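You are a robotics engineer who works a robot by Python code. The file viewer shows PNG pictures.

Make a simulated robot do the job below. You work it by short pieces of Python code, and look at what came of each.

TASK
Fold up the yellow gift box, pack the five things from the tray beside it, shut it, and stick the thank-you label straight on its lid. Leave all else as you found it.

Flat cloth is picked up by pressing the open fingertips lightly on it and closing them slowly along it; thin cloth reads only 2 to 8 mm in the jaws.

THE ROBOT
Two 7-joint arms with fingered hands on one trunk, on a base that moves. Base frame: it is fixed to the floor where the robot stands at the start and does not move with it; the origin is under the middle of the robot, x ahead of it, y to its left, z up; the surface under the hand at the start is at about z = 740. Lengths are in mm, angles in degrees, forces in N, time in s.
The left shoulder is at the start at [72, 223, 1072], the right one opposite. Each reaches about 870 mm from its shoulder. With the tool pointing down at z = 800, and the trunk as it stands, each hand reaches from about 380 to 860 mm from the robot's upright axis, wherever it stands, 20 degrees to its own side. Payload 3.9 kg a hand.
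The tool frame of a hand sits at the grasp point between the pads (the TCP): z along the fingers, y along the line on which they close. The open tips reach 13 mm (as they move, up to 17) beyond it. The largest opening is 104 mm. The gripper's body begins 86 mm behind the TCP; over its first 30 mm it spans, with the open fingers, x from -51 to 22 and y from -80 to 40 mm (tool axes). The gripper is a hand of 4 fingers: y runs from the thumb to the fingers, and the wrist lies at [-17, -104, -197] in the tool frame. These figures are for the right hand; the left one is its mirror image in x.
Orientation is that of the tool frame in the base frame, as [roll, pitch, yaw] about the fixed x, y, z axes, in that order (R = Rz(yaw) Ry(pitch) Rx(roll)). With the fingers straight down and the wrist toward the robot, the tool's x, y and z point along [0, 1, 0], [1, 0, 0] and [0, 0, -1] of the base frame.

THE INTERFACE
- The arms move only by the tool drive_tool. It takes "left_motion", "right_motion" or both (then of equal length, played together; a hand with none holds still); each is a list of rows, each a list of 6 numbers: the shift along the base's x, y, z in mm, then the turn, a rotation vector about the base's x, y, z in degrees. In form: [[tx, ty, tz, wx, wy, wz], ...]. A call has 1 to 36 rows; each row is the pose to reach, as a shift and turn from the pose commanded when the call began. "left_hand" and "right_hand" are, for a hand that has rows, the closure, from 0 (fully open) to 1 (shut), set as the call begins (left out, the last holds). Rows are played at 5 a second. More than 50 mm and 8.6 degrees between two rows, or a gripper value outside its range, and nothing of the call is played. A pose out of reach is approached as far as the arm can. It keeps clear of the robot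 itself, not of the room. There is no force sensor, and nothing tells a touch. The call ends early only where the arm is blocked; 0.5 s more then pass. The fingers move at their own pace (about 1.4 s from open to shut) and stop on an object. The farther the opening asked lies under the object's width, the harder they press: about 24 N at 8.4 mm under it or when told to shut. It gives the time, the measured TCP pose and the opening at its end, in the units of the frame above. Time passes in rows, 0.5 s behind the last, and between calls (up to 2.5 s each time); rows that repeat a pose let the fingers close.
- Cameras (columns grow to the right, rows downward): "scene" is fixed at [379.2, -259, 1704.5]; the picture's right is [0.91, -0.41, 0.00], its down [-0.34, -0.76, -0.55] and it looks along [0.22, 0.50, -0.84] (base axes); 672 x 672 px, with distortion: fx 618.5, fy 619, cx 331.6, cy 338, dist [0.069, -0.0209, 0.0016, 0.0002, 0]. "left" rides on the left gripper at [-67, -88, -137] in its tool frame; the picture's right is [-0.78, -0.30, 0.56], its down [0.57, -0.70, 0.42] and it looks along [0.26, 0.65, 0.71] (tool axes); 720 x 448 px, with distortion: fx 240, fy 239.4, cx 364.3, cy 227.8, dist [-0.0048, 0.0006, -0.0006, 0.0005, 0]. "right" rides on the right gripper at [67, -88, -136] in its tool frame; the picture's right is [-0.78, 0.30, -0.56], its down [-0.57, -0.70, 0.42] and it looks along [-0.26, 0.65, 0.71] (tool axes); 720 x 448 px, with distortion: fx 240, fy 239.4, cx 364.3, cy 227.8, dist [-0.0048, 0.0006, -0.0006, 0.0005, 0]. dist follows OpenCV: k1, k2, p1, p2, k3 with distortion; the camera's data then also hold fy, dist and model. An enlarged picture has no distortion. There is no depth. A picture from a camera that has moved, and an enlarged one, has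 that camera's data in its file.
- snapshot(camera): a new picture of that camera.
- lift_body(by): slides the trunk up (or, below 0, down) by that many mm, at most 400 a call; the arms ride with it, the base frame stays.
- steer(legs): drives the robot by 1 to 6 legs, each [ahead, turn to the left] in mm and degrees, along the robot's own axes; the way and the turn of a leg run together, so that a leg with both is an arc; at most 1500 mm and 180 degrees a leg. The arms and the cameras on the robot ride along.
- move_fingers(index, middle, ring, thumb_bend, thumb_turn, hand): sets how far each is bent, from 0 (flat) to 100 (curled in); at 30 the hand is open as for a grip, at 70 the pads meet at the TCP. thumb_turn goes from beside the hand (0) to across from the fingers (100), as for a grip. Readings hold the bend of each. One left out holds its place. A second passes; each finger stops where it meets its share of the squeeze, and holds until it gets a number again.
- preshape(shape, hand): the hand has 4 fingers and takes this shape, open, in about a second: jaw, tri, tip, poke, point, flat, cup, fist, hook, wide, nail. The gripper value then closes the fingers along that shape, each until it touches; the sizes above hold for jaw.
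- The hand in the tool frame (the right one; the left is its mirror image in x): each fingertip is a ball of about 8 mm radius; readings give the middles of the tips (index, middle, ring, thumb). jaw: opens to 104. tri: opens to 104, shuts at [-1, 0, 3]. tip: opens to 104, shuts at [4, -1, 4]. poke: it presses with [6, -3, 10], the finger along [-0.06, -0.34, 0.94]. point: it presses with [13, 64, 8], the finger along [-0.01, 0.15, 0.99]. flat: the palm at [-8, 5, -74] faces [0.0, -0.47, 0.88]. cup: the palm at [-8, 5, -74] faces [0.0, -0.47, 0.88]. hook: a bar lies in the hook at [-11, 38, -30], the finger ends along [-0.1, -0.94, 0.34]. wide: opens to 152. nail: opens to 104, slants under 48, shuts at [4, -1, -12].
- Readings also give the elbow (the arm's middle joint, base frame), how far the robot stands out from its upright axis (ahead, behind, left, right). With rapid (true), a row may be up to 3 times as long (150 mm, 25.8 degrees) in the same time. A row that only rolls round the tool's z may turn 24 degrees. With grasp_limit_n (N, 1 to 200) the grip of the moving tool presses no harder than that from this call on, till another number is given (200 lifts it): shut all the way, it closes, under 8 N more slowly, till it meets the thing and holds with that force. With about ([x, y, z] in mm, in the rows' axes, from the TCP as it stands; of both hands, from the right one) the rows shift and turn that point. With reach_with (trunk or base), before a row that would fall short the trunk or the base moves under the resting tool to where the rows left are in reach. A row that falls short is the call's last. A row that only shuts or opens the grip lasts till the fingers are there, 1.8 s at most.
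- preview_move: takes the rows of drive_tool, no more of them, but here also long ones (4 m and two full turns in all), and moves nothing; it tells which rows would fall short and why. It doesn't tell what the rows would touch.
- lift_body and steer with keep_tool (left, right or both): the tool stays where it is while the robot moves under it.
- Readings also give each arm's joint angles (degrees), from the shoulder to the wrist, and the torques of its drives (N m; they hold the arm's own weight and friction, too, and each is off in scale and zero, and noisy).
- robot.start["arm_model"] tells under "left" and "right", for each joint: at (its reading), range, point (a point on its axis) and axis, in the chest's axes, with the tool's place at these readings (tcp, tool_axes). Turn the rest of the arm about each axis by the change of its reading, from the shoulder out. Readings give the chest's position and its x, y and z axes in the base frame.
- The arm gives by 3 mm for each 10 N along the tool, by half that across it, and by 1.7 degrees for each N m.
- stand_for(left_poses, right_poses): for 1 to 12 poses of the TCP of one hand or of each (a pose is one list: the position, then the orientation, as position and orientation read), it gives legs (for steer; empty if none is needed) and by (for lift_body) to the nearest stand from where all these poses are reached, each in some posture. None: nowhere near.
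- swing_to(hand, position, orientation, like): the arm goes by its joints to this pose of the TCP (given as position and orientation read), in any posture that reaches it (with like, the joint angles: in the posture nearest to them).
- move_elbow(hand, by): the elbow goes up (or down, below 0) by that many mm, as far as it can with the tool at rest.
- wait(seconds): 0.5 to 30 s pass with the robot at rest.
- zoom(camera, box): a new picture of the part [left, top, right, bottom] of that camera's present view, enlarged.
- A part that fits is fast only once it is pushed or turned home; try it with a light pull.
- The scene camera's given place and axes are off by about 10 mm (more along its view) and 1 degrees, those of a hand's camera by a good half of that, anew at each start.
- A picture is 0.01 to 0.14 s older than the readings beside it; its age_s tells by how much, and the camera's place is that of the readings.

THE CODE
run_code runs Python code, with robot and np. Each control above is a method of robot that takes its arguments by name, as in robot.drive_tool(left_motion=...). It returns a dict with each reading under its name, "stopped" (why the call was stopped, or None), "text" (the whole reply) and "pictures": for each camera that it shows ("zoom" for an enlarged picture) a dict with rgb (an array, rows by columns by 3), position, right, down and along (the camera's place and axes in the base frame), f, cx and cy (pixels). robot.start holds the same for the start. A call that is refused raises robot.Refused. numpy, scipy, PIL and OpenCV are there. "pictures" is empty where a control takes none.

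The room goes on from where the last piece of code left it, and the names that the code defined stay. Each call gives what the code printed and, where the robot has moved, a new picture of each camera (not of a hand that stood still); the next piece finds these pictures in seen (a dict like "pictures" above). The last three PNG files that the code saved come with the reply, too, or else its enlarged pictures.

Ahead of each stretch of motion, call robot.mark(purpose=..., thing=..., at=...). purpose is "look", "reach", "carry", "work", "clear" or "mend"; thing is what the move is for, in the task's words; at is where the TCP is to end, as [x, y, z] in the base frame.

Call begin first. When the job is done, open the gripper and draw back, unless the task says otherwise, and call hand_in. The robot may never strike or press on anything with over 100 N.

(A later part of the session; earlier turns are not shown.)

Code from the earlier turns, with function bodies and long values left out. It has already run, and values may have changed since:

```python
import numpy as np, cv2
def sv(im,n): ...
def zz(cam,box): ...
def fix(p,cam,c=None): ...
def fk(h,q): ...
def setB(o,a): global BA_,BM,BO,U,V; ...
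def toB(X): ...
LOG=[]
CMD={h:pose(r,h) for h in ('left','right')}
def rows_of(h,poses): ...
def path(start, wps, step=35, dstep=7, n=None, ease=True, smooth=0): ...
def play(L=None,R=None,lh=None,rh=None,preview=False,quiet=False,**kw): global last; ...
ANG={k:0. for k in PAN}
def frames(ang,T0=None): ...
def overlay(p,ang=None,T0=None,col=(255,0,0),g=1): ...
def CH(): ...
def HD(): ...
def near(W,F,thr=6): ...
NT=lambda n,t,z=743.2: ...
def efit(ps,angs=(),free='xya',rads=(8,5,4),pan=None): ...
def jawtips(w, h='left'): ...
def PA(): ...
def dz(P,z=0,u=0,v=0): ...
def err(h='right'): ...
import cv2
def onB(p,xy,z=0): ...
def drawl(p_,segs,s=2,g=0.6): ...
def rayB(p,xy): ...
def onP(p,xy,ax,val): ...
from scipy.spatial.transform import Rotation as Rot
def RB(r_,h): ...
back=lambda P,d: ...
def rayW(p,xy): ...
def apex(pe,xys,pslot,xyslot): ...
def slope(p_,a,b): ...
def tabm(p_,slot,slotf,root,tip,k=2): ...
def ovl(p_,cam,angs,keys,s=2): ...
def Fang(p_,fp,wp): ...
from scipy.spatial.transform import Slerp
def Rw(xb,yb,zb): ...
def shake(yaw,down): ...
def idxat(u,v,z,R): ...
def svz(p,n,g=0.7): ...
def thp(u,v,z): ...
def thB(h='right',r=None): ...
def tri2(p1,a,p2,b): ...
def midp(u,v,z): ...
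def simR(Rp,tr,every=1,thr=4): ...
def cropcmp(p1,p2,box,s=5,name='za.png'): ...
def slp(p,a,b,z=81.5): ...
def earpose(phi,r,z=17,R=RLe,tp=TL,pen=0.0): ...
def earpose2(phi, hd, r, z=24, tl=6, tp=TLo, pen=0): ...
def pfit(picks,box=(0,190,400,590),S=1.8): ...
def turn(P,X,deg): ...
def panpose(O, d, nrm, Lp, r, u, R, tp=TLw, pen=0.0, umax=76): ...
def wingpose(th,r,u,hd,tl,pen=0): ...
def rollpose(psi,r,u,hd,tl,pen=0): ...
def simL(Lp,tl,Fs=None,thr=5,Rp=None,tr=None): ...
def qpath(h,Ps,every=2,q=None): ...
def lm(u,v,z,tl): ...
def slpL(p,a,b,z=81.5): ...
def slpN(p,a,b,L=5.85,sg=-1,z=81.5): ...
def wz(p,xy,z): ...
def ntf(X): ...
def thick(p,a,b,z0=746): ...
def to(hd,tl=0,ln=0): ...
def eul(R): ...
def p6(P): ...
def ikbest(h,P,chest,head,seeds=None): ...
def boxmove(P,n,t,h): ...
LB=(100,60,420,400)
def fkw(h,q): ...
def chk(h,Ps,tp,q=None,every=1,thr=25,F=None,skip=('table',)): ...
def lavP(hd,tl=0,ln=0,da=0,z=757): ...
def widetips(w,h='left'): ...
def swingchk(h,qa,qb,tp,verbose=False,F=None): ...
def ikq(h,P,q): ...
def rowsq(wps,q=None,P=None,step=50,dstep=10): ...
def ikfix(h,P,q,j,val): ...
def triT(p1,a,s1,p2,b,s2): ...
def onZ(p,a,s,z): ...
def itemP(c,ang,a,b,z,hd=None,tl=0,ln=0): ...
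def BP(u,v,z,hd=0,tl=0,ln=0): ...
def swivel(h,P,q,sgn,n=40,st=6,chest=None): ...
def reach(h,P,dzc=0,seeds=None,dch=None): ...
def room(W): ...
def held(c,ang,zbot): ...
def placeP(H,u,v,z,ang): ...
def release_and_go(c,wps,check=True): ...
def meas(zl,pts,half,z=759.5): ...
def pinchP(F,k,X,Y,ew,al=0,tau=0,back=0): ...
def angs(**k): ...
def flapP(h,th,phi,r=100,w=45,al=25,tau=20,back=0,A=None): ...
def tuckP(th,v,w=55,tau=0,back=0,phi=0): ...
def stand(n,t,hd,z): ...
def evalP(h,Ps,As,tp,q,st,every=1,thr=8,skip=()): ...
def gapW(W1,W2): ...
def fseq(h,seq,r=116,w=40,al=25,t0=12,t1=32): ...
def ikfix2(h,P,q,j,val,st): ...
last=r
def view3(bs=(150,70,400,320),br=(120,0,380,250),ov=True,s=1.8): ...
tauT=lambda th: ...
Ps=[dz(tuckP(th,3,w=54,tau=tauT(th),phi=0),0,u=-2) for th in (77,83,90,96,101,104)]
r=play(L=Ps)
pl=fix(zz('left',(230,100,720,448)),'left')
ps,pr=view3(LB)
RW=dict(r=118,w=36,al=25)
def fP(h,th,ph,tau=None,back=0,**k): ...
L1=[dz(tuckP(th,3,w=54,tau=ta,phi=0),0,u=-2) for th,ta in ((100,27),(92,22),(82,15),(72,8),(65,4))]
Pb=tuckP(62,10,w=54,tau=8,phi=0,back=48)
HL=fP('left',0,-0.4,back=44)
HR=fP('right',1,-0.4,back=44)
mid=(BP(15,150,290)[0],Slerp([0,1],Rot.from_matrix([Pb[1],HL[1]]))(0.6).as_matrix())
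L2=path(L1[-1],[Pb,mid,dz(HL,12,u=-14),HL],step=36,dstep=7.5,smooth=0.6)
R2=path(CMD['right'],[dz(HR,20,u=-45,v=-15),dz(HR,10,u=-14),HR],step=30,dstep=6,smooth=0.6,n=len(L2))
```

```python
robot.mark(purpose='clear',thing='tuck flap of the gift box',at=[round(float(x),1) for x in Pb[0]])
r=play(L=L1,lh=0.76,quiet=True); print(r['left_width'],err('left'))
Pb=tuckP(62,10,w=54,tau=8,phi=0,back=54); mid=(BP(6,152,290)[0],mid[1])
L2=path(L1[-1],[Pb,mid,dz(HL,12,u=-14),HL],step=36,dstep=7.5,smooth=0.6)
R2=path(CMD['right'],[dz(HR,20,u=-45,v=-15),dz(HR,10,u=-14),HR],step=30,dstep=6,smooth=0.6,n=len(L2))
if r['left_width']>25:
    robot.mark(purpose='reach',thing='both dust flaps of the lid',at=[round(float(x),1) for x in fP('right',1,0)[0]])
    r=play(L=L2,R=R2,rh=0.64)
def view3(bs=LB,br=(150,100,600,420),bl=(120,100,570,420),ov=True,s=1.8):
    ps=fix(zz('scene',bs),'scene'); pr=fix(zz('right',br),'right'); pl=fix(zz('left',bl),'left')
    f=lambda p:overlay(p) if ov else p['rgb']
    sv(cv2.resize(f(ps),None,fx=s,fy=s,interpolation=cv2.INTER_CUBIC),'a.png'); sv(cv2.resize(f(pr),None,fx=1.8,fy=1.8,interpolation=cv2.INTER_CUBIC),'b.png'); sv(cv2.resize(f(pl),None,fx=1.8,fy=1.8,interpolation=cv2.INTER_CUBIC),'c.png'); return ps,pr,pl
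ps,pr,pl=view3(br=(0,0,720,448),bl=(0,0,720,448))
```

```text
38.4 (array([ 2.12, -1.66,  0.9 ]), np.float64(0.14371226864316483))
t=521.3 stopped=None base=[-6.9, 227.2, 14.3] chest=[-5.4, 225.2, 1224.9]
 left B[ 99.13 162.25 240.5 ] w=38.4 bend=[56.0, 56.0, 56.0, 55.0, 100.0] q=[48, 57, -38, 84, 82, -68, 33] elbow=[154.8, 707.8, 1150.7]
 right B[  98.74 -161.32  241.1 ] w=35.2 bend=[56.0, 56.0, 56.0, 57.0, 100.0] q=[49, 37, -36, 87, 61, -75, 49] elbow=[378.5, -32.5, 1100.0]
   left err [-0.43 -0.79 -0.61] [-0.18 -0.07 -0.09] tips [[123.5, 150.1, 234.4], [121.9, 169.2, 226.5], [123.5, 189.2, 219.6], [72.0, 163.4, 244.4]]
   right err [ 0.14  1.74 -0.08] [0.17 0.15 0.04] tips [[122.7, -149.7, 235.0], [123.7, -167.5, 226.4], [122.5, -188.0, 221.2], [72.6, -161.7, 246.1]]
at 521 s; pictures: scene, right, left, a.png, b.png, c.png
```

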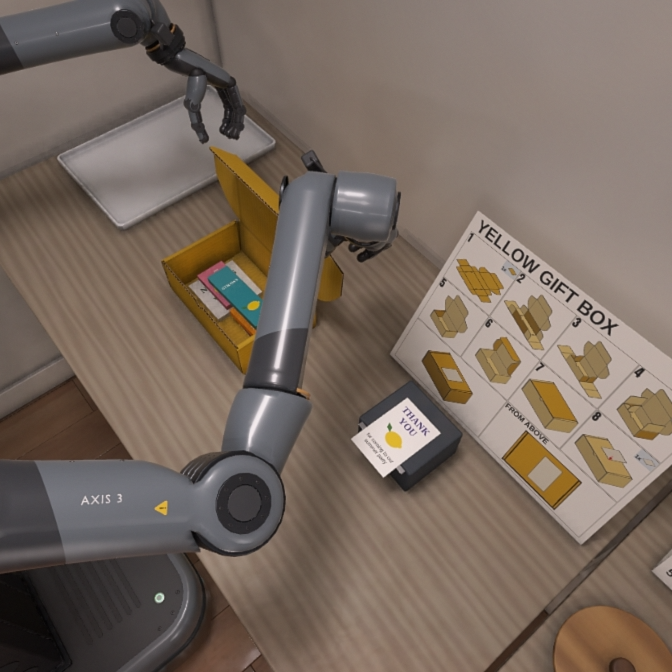

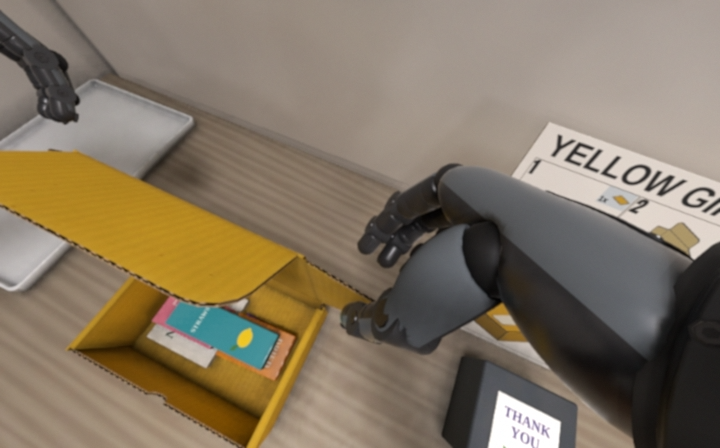

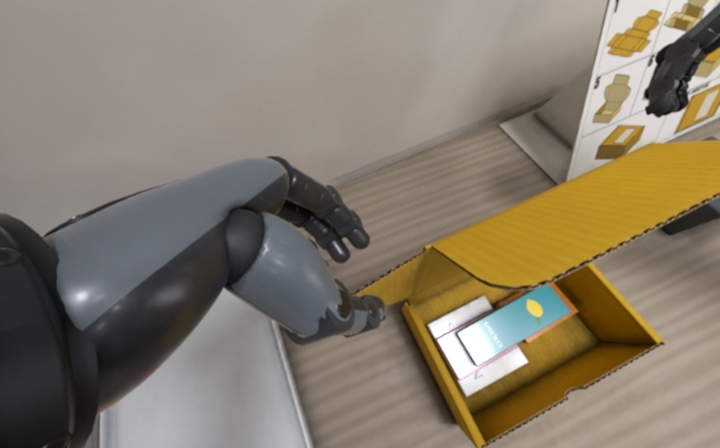

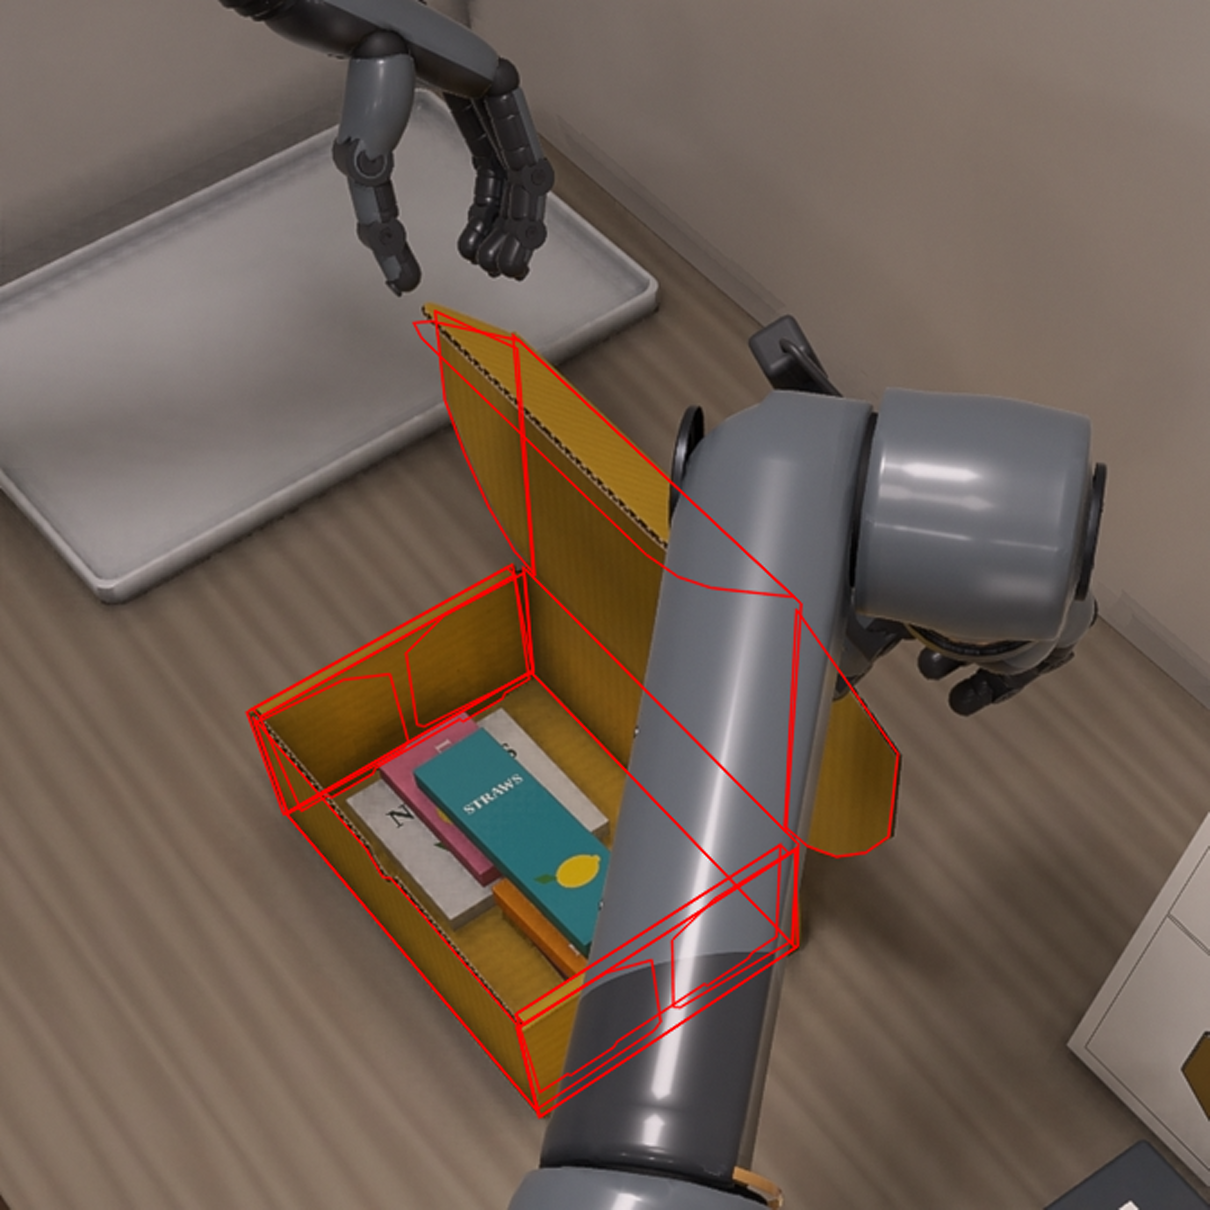

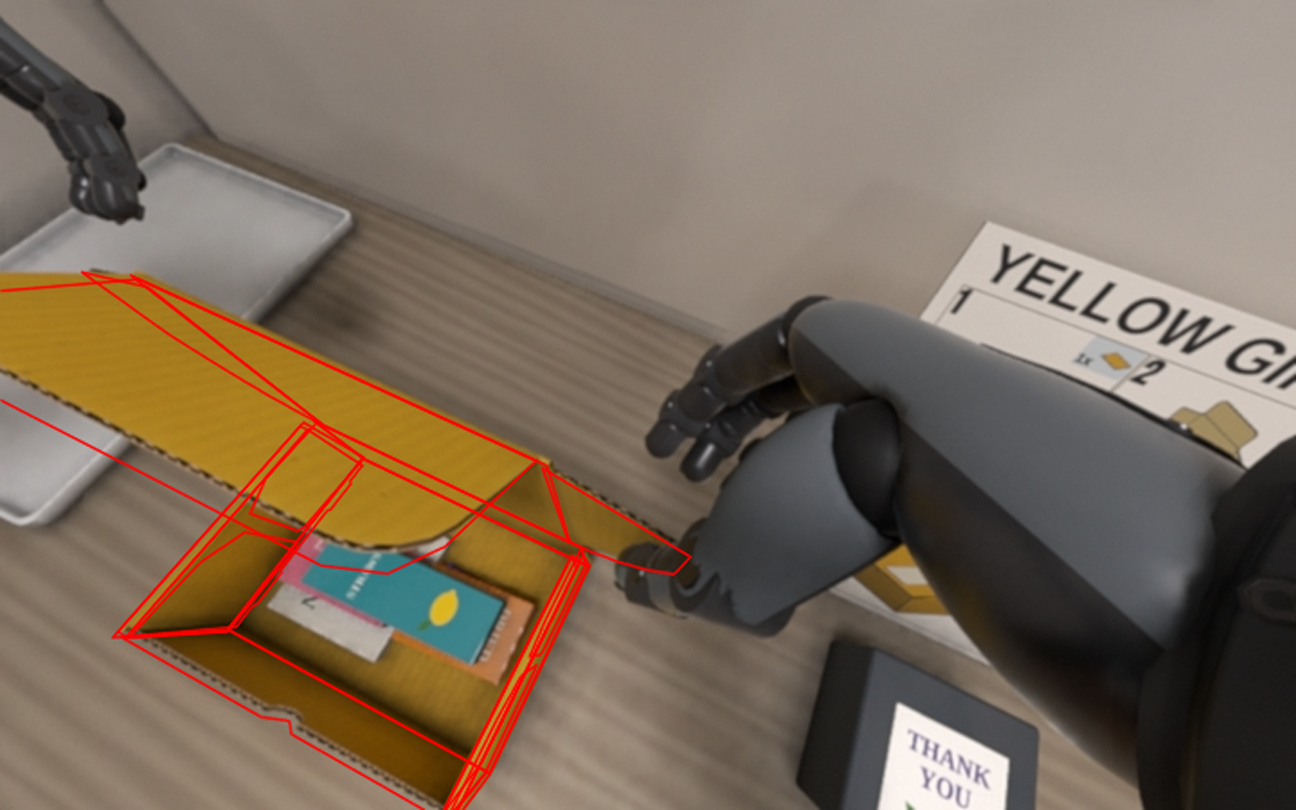

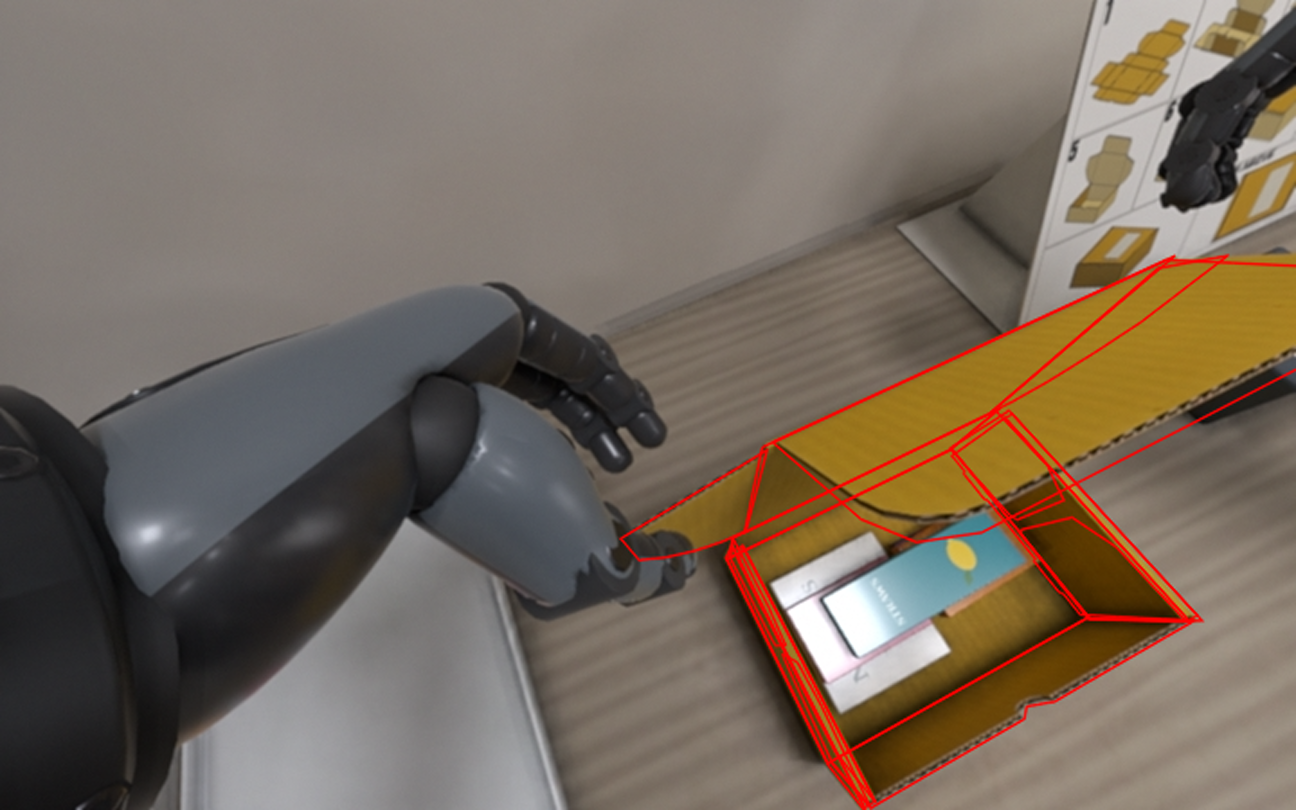

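```python
ANG.update(tuck=48)
efit([ps,pr,pl],angs=('K','lid','tuck','dL','dR','F'),rads=(6,4,3))
seq=[(th,0) for th in (0,15,30,45,60,75,93)]+[(93,ph) for ph in (10,20,30,40,50,55)]
As=[angs(dL=th,dR=th,lid=ph) for th,ph in seq]; ST=(CH(),HD()); o={}
for h in ('left','right'):
    Ps=[fP(h,th,ph) for th,ph in seq]
    o[h]=evalP(h,Ps,As,jawtips(5,h),last[h+'_joint angles'],ST,every=2,thr=8,skip=('dL/','dR/'))
print([gapW(a[1],b[1])[0] for a,b in zip(o['left'],o['right'])])
Ls=path(CMD['left'],[fP('left',th,ph) for th,ph in seq],step=40,dstep=8,ease=False); Rs=path(CMD['right'],[fP('right',th,ph) for th,ph in seq],n=len(Ls),ease=False)
print(len(Ls)); print(robot.preview_move(left_motion=rows_of('left',Ls),right_motion=rows_of('right',Rs))['text'])
```

```text
n,t [615.3 296.1] head 0.1 zrp [0. 0. 0.] {'K': 85.2, 'lid': 0.5, 'tuck': 50.1, 'dL': 2.0, 'dR': 3.0, 'F': 93.3} med res 1.36 {'base': 40, 'F': 63, 'K': 7, 'lid': 38, 'tuck': 63, 'eLF': 11, 'eRF': 11, 'eLB': 10, 'dL': 20, 'dR': 23, 'sL': 53, 'pL': 26, 'iL': 17, 'sR': 30, 'pR': 10, 'iR': 8, 'eRB': 9}
l 0 [46, 55, -41, 84, 79, -64, 34] e0 []
l 2 [41, 58, -41, 96, 65, -68, 73] e0 []
l 4 [38, 57, -40, 104, 54, -77, 108] e0 []
l 6 [38, 50, -42, 108, 43, -91, 145] e0 []
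l 8 [20, 55, -45, 122, 14, -76, 157] e0 []
l 10 [0, 49, -44, 118, -27, -58, 170] e0 []
l 12 [-23, 6, -16, 102, -75, -17, 170] e0 [('pL/ringT', 4.8), ('sL/ringT', 5.9), ('iL/ringT', 6.5), ('pL/ringM', 7.5)]
r 0 [48, 34, -39, 84, 58, -71, 48] e0 []
r 2 [43, 32, -39, 93, 44, -81, 82] e0 []
r 4 [41, 27, -38, 97, 33, -92, 112] e0 []
r 6 [41, 17, -40, 95, 21, -104, 143] e0 []
r 8 [27, 24, -51, 110, -1, -91, 154] e0 []
r 10 [15, 28, -60, 108, -33, -74, 170] e0 []
r 12 [-21, -9, -29, 94, -90, -27, 170] e10 [('pR/ringT', 4.8), ('sR/ringT', 5.9), ('iR/ringT', 6.4), ('pR/ringM', 7.5)]
[255, 237, 218, 206, 190, 150, 75, 86, 99, 116, 131, 131, 134]
19
every row is in reach
left fingertips at the last pose, as now bent (base frame): [[481.0, 560.0, 876.0], [475.0, 558.0, 857.0], [468.0, 557.0, 837.0], [464.0, 509.0, 876.0]]
right fingertips at the last pose, as now bent (base frame): [[544.0, 312.0, 876.0], [540.0, 311.0, 857.0], [531.0, 309.0, 837.0], [505.0, 349.0, 877.0]]
at 521 s; pictures: scene
```

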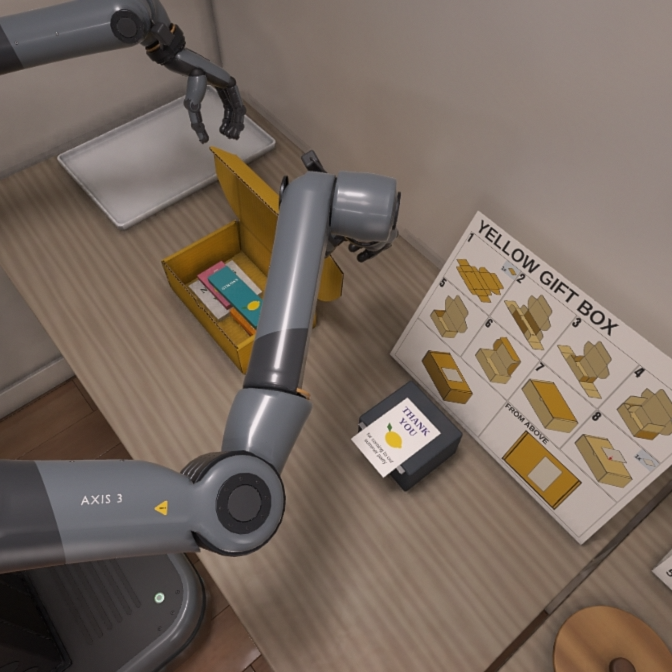

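```python
seq2=[(th,0) for th in (0,15,30,45,60,75,93)]+[(93,ph) for ph in (10,20,30,40,47,53)]
res={}
for h in ('left','right'):
    print(h,last[h+'_elbow'])
    for q_,e in swivel(h,CMD[h],last[h+'_joint angles'],-1,n=12,st=8)[1::2]:
        oo=evalP(h,[fP(h,th,ph) for th,ph in seq2],As,jawtips(5,h),q_,ST,every=0); res[(h,round(e[2]))]=oo
        print(' ',round(e[2]),np.round(q_).astype(int).tolist(),[np.round(oo[i][0]).astype(int).tolist() for i in (6,10,12)])
kl=[k for k in res if k[0]=='left']; kr=[k for k in res if k[0]=='right']
for a in kl[1:5]:
    print(a,[(b[1],min(gapW(x[1],y[1])[0] for x,y in zip(res[a],res[b]))) for b in kr[:4]])
```

```text
left [154.8, 707.8, 1150.7]
  1121 [44, 51, -28, 84, 75, -74, 32] [[32, 39, -32, 106, 33, -98, 137], [-3, 43, -39, 118, -28, -56, 164], [-20, 18, -24, 105, -64, -28, 170]]
  1093 [41, 44, -19, 83, 67, -80, 30] [[28, 28, -23, 104, 22, -103, 127], [-9, 31, -32, 117, -29, -52, 150], [-20, 18, -24, 105, -64, -28, 170]]
  1070 [39, 36, -11, 82, 58, -86, 26] [[26, 16, -16, 102, 11, -105, 118], [-14, 18, -26, 116, -30, -49, 137], [-23, 6, -18, 105, -63, -21, 159]]
  1054 [39, 28, -3, 81, 50, -92, 22] [[26, 6, -9, 99, -1, -106, 109], [-16, 6, -21, 116, -30, -46, 124], [-26, -11, -12, 106, -49, -13, 129]]
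  1045 [41, 21, 5, 79, 40, -96, 17] [[27, -4, -1, 97, -12, -104, 100], [-18, -6, -17, 116, -28, -43, 110], [-26, -16, -11, 108, -38, -12, 112]]
  1043 [43, 13, 13, 78, 31, -100, 12] [[29, -13, 6, 96, -22, -102, 92], [-20, -17, -13, 117, -26, -41, 97], [-27, -20, -10, 109, -27, -13, 97]]
right [378.5, -32.5, 1100.0]
  1073 [46, 29, -27, 86, 53, -81, 45] [[37, 8, -32, 93, 9, -106, 135], [10, 23, -55, 107, -36, -71, 165], [-17, -3, -33, 94, -82, -35, 170]]
  1052 [44, 21, -19, 85, 45, -86, 40] [[34, -1, -25, 90, -2, -106, 127], [3, 15, -49, 106, -42, -66, 157], [-17, -3, -33, 94, -82, -35, 170]]
  1039 [43, 13, -11, 83, 36, -91, 35] [[32, -10, -18, 88, -13, -104, 119], [-3, 7, -43, 105, -46, -61, 149], [-17, -3, -33, 94, -82, -35, 170]]
  1034 [43, 5, -3, 82, 27, -94, 29] [[31, -18, -11, 86, -23, -102, 112], [-9, -1, -38, 104, -51, -55, 143], [-17, -3, -33, 94, -82, -35, 170]]
  1036 [44, -2, 5, 80, 18, -96, 23] [[31, -21, -8, 85, -26, -101, 110], [-10, -4, -37, 103, -52, -53, 140], [-17, -3, -33, 94, -82, -35, 170]]
  1044 [47, -9, 14, 78, 9, -97, 17] [[31, -21, -8, 85, -26, -101, 110], [-10, -4, -37, 103, -52, -53, 140], [-17, -3, -33, 94, -82, -35, 170]]
('left', 1093) [(1073, 54), (1052, 47), (1039, 43), (1034, 41)]
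('left', 1070) [(1073, 49), (1052, 42), (1039, 37), (1034, 34)]
('left', 1054) [(1073, 47), (1052, 39), (1039, 34), (1034, 30)]
('left', 1045) [(1073, 48), (1052, 40), (1039, 33), (1034, 29)]
at 521 s; pictures: none, as the robot has not moved
```

```python
seq3=[(0,0),(15,0),(30,0),(45,1),(60,4),(75,8),(93,14),(93,22),(93,30),(93,40),(93,47),(93,53)]
As3=[angs(dL=th,dR=th,lid=ph) for th,ph in seq3]
for al in (10,17):
    oo={}
    for h,q2 in (('left',36),('right',20)):
        Ps=[fP(h,th,ph,al=al) for th,ph in seq3]
        q0,_=ikfix2(h,fP(h,0,0,al=al,back=44),last[h+'_joint angles'],1,q2,ST)
        print(al,h,'elbow z',round((CH()+fk(h,q0)[2][3])[2]))
        oo[h]=evalP(h,Ps,As3,jawtips(5,h),q0,ST,every=0)
        print('  ',[np.round(oo[h][i][0]).astype(int).tolist() for i in (0,5,6,9,10,11)])
        print('  ',{k:v for k,v in near(oo[h][-1][1],frames(As3[-1]),9).items() if 'T' not in k or k[0]!='d'})
    print([gapW(a[1],b[1])[0] for a,b in zip(oo['left'],oo['right'])])
```

```text
10 left elbow z 1084
   [[41, 34, -22, 83, 46, -86, 30], [29, 21, -15, 100, 21, -108, 101], [22, 16, -16, 107, 10, -107, 118], [-6, 20, -24, 121, -12, -71, 126], [-12, 19, -26, 119, -20, -58, 131], [-16, 18, -26, 116, -30, -47, 137]]
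   {'tuck/thB': -1.1, 'tuck/thM': 3.7, 'dL/thM': 0.2}
10 right elbow z 1077
   [[48, 19, -30, 79, 35, -87, 41], [36, 4, -25, 91, 10, -109, 111], [29, 0, -28, 96, -1, -108, 128], [7, 11, -44, 109, -24, -80, 143], [3, 14, -48, 108, -33, -72, 150], [1, 17, -50, 105, -41, -65, 159]]
   {'tuck/thB': -1.1, 'tuck/thM': 3.7, 'dR/thM': 0.2}
[168, 145, 135, 131, 112, 95, 49, 52, 56, 66, 76, 89]
17 left elbow z 1078
   [[39, 34, -17, 82, 50, -84, 28], [24, 21, -14, 105, 18, -101, 101], [17, 16, -17, 111, 5, -100, 118], [-10, 18, -25, 119, -19, -61, 130], [-16, 17, -25, 116, -30, -47, 136], [-20, 13, -23, 111, -42, -35, 143]]
   {'tuck/thB': 5.2, 'dL/thM': 0.4}
17 right elbow z 1065
   [[45, 18, -25, 80, 38, -85, 40], [31, 4, -25, 96, 5, -103, 110], [24, 0, -30, 99, -8, -102, 128], [4, 12, -46, 108, -33, -73, 147], [1, 15, -48, 105, -42, -65, 156], [-1, 17, -50, 101, -52, -59, 167]]
   {'tuck/thB': 5.2, 'dR/thM': 0.4}
[211, 187, 174, 165, 137, 107, 46, 50, 56, 69, 84, 101]
at 521 s; pictures: none, as the robot has not moved
```

```python
ANG.update(K=85.3,lid=0.3,dL=1.5,dR=2.0,F=90.5,tuck=49.5); setB(NT(615.0,296.2),14.3+0.1)
RW=dict(r=118,w=38,al=15)
r=robot.move_elbow(hand='left',by=-78); last=r; LOG.append(r)
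r=robot.move_elbow(hand='right',by=-40); last=r; LOG.append(r); print(r['left_joint angles'],r['right_joint angles'])
PL=fP('left',1.5,0.3); PR=fP('right',2,0.3)
Ls=path(CMD['left'],[PL],step=14,n=5); Rs=path(CMD['right'],[PR],step=14,n=5)
chk('left',Ls,jawtips(37),every=2,thr=10); chk('right',Rs,jawtips(35,'right'),every=2,thr=10)
r=play(L=Ls,R=Rs,quiet=True); print(err('left'),err('right'))
r=play(L=[PL],R=[PR],lh=1.0,rh=1.0,grasp_limit_n=18)
print(r['left_fingertips'],r['right_fingertips'])
ps,pr,pl=view3(br=(0,0,720,448),bl=(0,0,720,448))
```

```text
[39.7, 38.0, -12.9, 81.9, 60.5, -84.7, 27.2] [44.8, 25.4, -23.1, 84.8, 49.4, -83.5, 42.8]
0 [39, 38, -14, 83, 59, -85, 28] e0 wallL 278(elbow) wallB 194(midP) low 207(ringT) []
2 [39, 37, -18, 84, 54, -84, 30] e0 wallL 283(elbow) wallB 195(midP) low 189(ringT) []
4 [39, 37, -21, 84, 51, -84, 31] e0 wallL 286(elbow) wallB 196(midP) low 177(ringT) []
0 [45, 25, -24, 85, 48, -84, 43] e0 wallL 759(idxT) wallB 194(midP) low 208(ringT) []
2 [45, 24, -28, 84, 44, -84, 45] e0 wallL 735(cam) wallB 196(midP) low 189(ringT) []
4 [46, 23, -31, 82, 41, -84, 46] e0 wallL 718(cam) wallB 197(midP) low 177(ringT) []
(array([ 1.91, -1.16, -2.12]), np.float64(0.058052862435004876)) (array([0.74, 0.95, 1.36]), np.float64(0.2551112383003931))
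t=527.2 stopped=None base=[-7.0, 227.2, 14.3] chest=[-5.4, 225.5, 1225.7]
 left B[ 97.68 144.73 199.6 ] w=0.5 bend=[70.0, 70.0, 71.0, 69.0, 100.0] q=[39, 36, -21, 83, 50, -83, 31] elbow=[178.8, 640.9, 1066.2]
 right B[  97.9  -145.55  201.4 ] w=0.0 bend=[70.0, 70.0, 71.0, 70.0, 100.0] q=[47, 23, -32, 81, 42, -84, 45] elbow=[369.9, 21.7, 1067.2]
   left err [ 2.01 -1.19 -2.02] [-0.06 -0.03  0.03] tips [[104.4, 137.2, 196.1], [102.7, 155.5, 191.7], [101.5, 173.7, 190.4], [89.5, 144.3, 199.9]]
   right err [ 2.56  0.38 -0.24] [0.   0.05 0.38] tips [[105.3, -137.3, 196.6], [104.3, -155.6, 194.0], [102.5, -174.0, 191.8], [90.8, -144.6, 201.0]]
[[-6.7, 7.6, 3.3], [12.2, 6.7, 3.1], [30.2, 5.4, -0.1], [-0.1, -7.9, 2.1]] [[7.1, 8.7, 4.5], [-11.3, 7.9, 2.4], [-29.7, 6.3, 0.2], [0.5, -6.7, 2.6]]
at 527 s; pictures: scene, right, left, a.png, b.png, c.png
```

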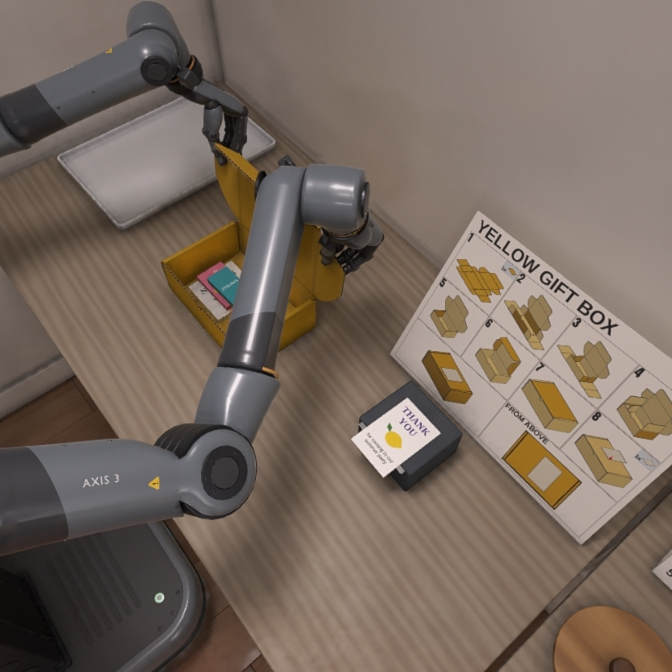

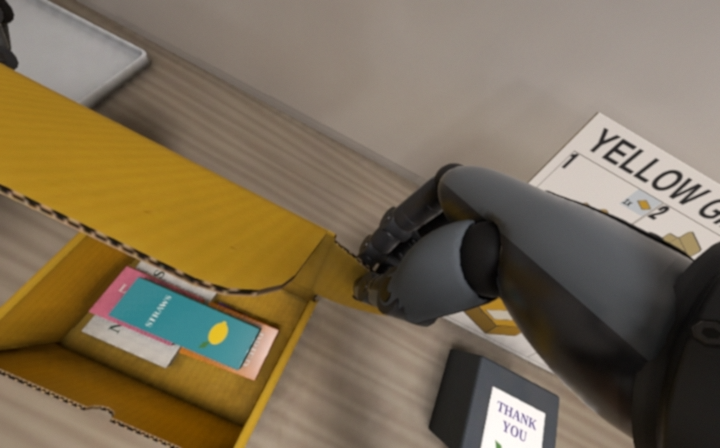

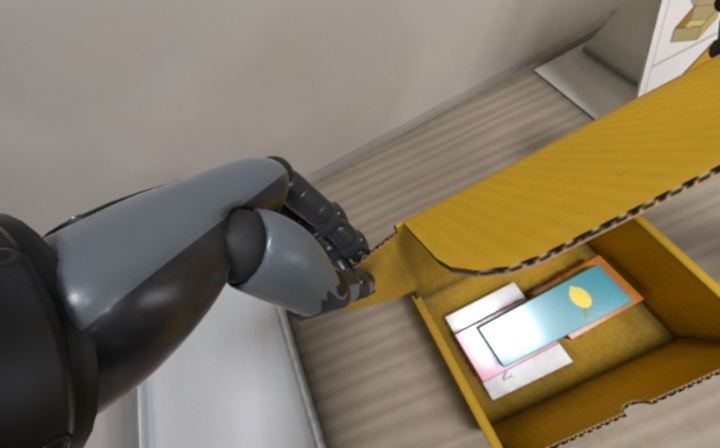

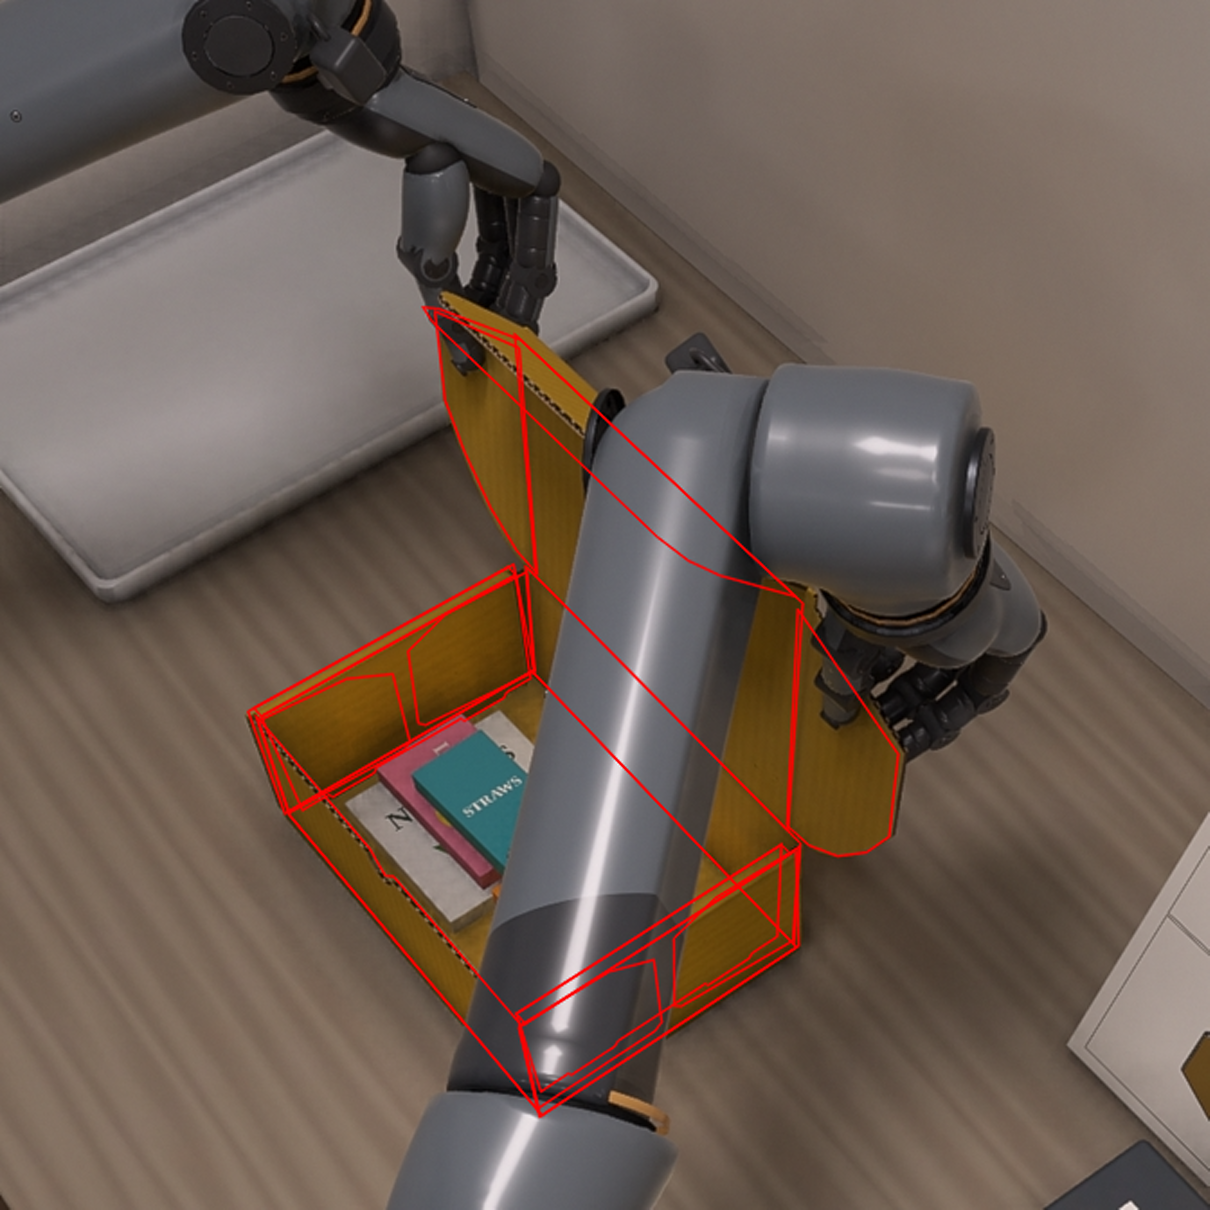

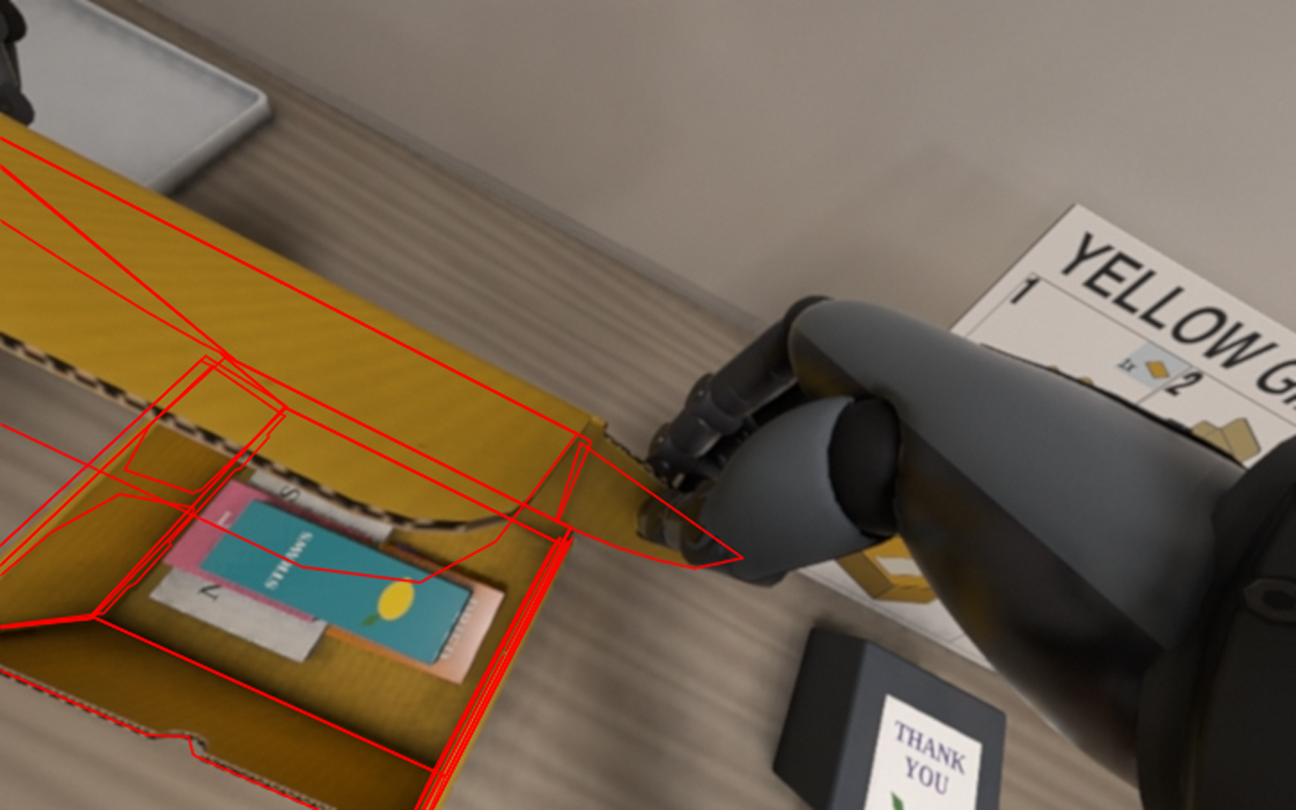

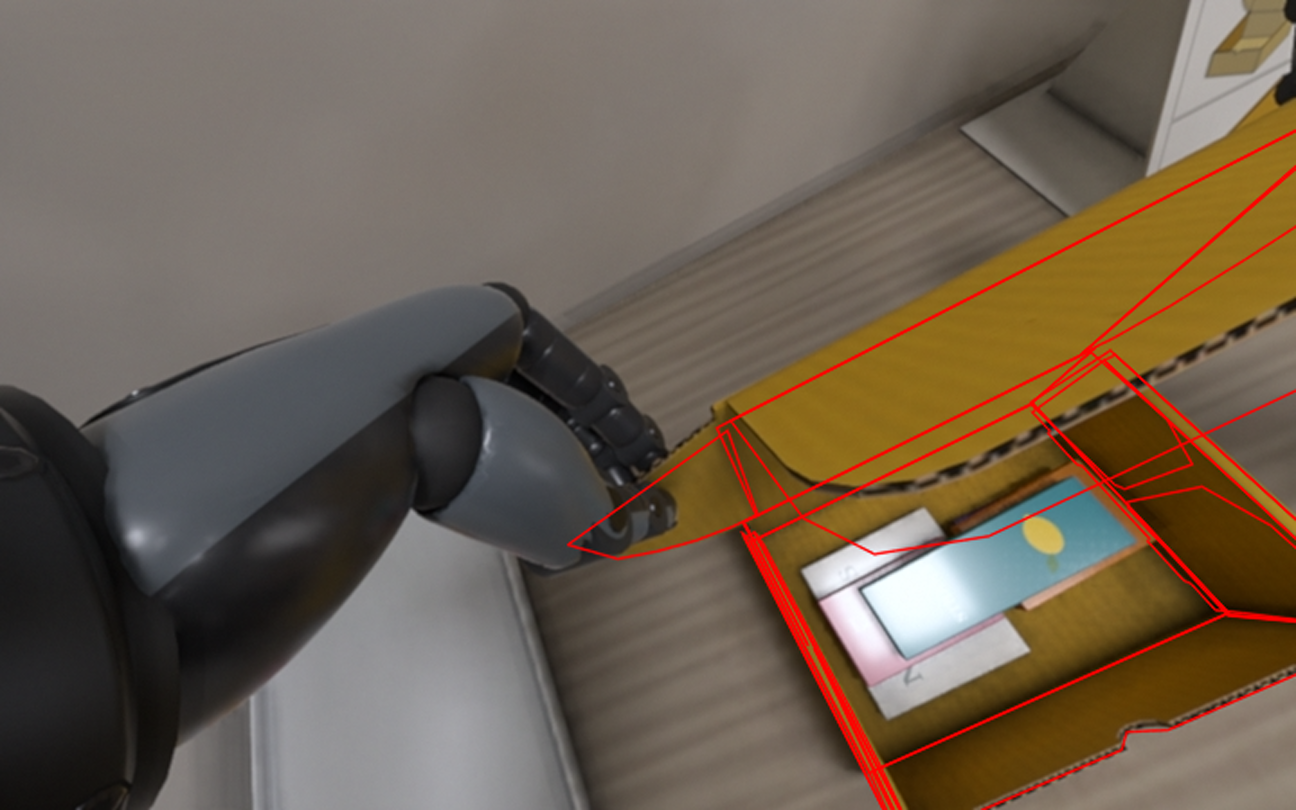

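```python
robot.mark(purpose='work',thing='fold in both dust flaps of the lid',at=[round(float(x),1) for x in fP('right',93,14)[0]])
sq=[(5,0),(11,0),(19,0),(27,0),(35,0.3),(43,1),(50,1.5)]
Ls=[fP('left',*s) for s in sq]; Rs=[fP('right',*s) for s in sq]
r=play(L=Ls,R=Rs); print(r['left_fingertips'],r['right_fingertips'])
ANG.update(dL=50,dR=50,lid=1.5)
ps,pr,pl=view3(br=(0,0,720,448),bl=(0,0,720,448))
```

```text
t=529.0 stopped=None base=[-6.9, 227.2, 14.3] chest=[-5.9, 225.4, 1225.8]
 left B[ 63.97 134.08 201.8 ] w=0.2 bend=[71.0, 71.0, 71.0, 69.0, 100.0] q=[34, 31, -19, 94, 34, -99, 80] elbow=[162.9, 618.9, 1038.5]
 right B[  65.04 -135.97  205.  ] w=0.0 bend=[70.0, 70.0, 71.0, 70.0, 100.0] q=[42, 15, -29, 88, 25, -101, 92] elbow=[343.9, 49.0, 1032.1]
   left err [-0.3   0.24 -1.39] [ 0.52  0.01 -0.31] tips [[71.8, 131.1, 197.4], [58.7, 144.5, 193.6], [45.1, 156.3, 193.6], [57.4, 126.8, 203.4]]
   right err [ 0.77 -2.14  1.81] [-0.35 -0.5  -0.03] tips [[74.6, -134.3, 201.4], [61.4, -146.9, 197.0], [45.8, -158.2, 197.2], [59.6, -129.5, 205.9]]
[[-6.8, 5.1, 4.1], [12.2, 6.7, 3.1], [29.8, 5.3, -0.4], [0.0, -9.5, 2.8]] [[7.4, 6.7, 2.7], [-11.3, 7.9, 2.4], [-30.0, 4.9, -1.0], [0.1, -8.0, 2.9]]
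at 529 s; pictures: scene, right, left, a.png, b.png, c.png
```

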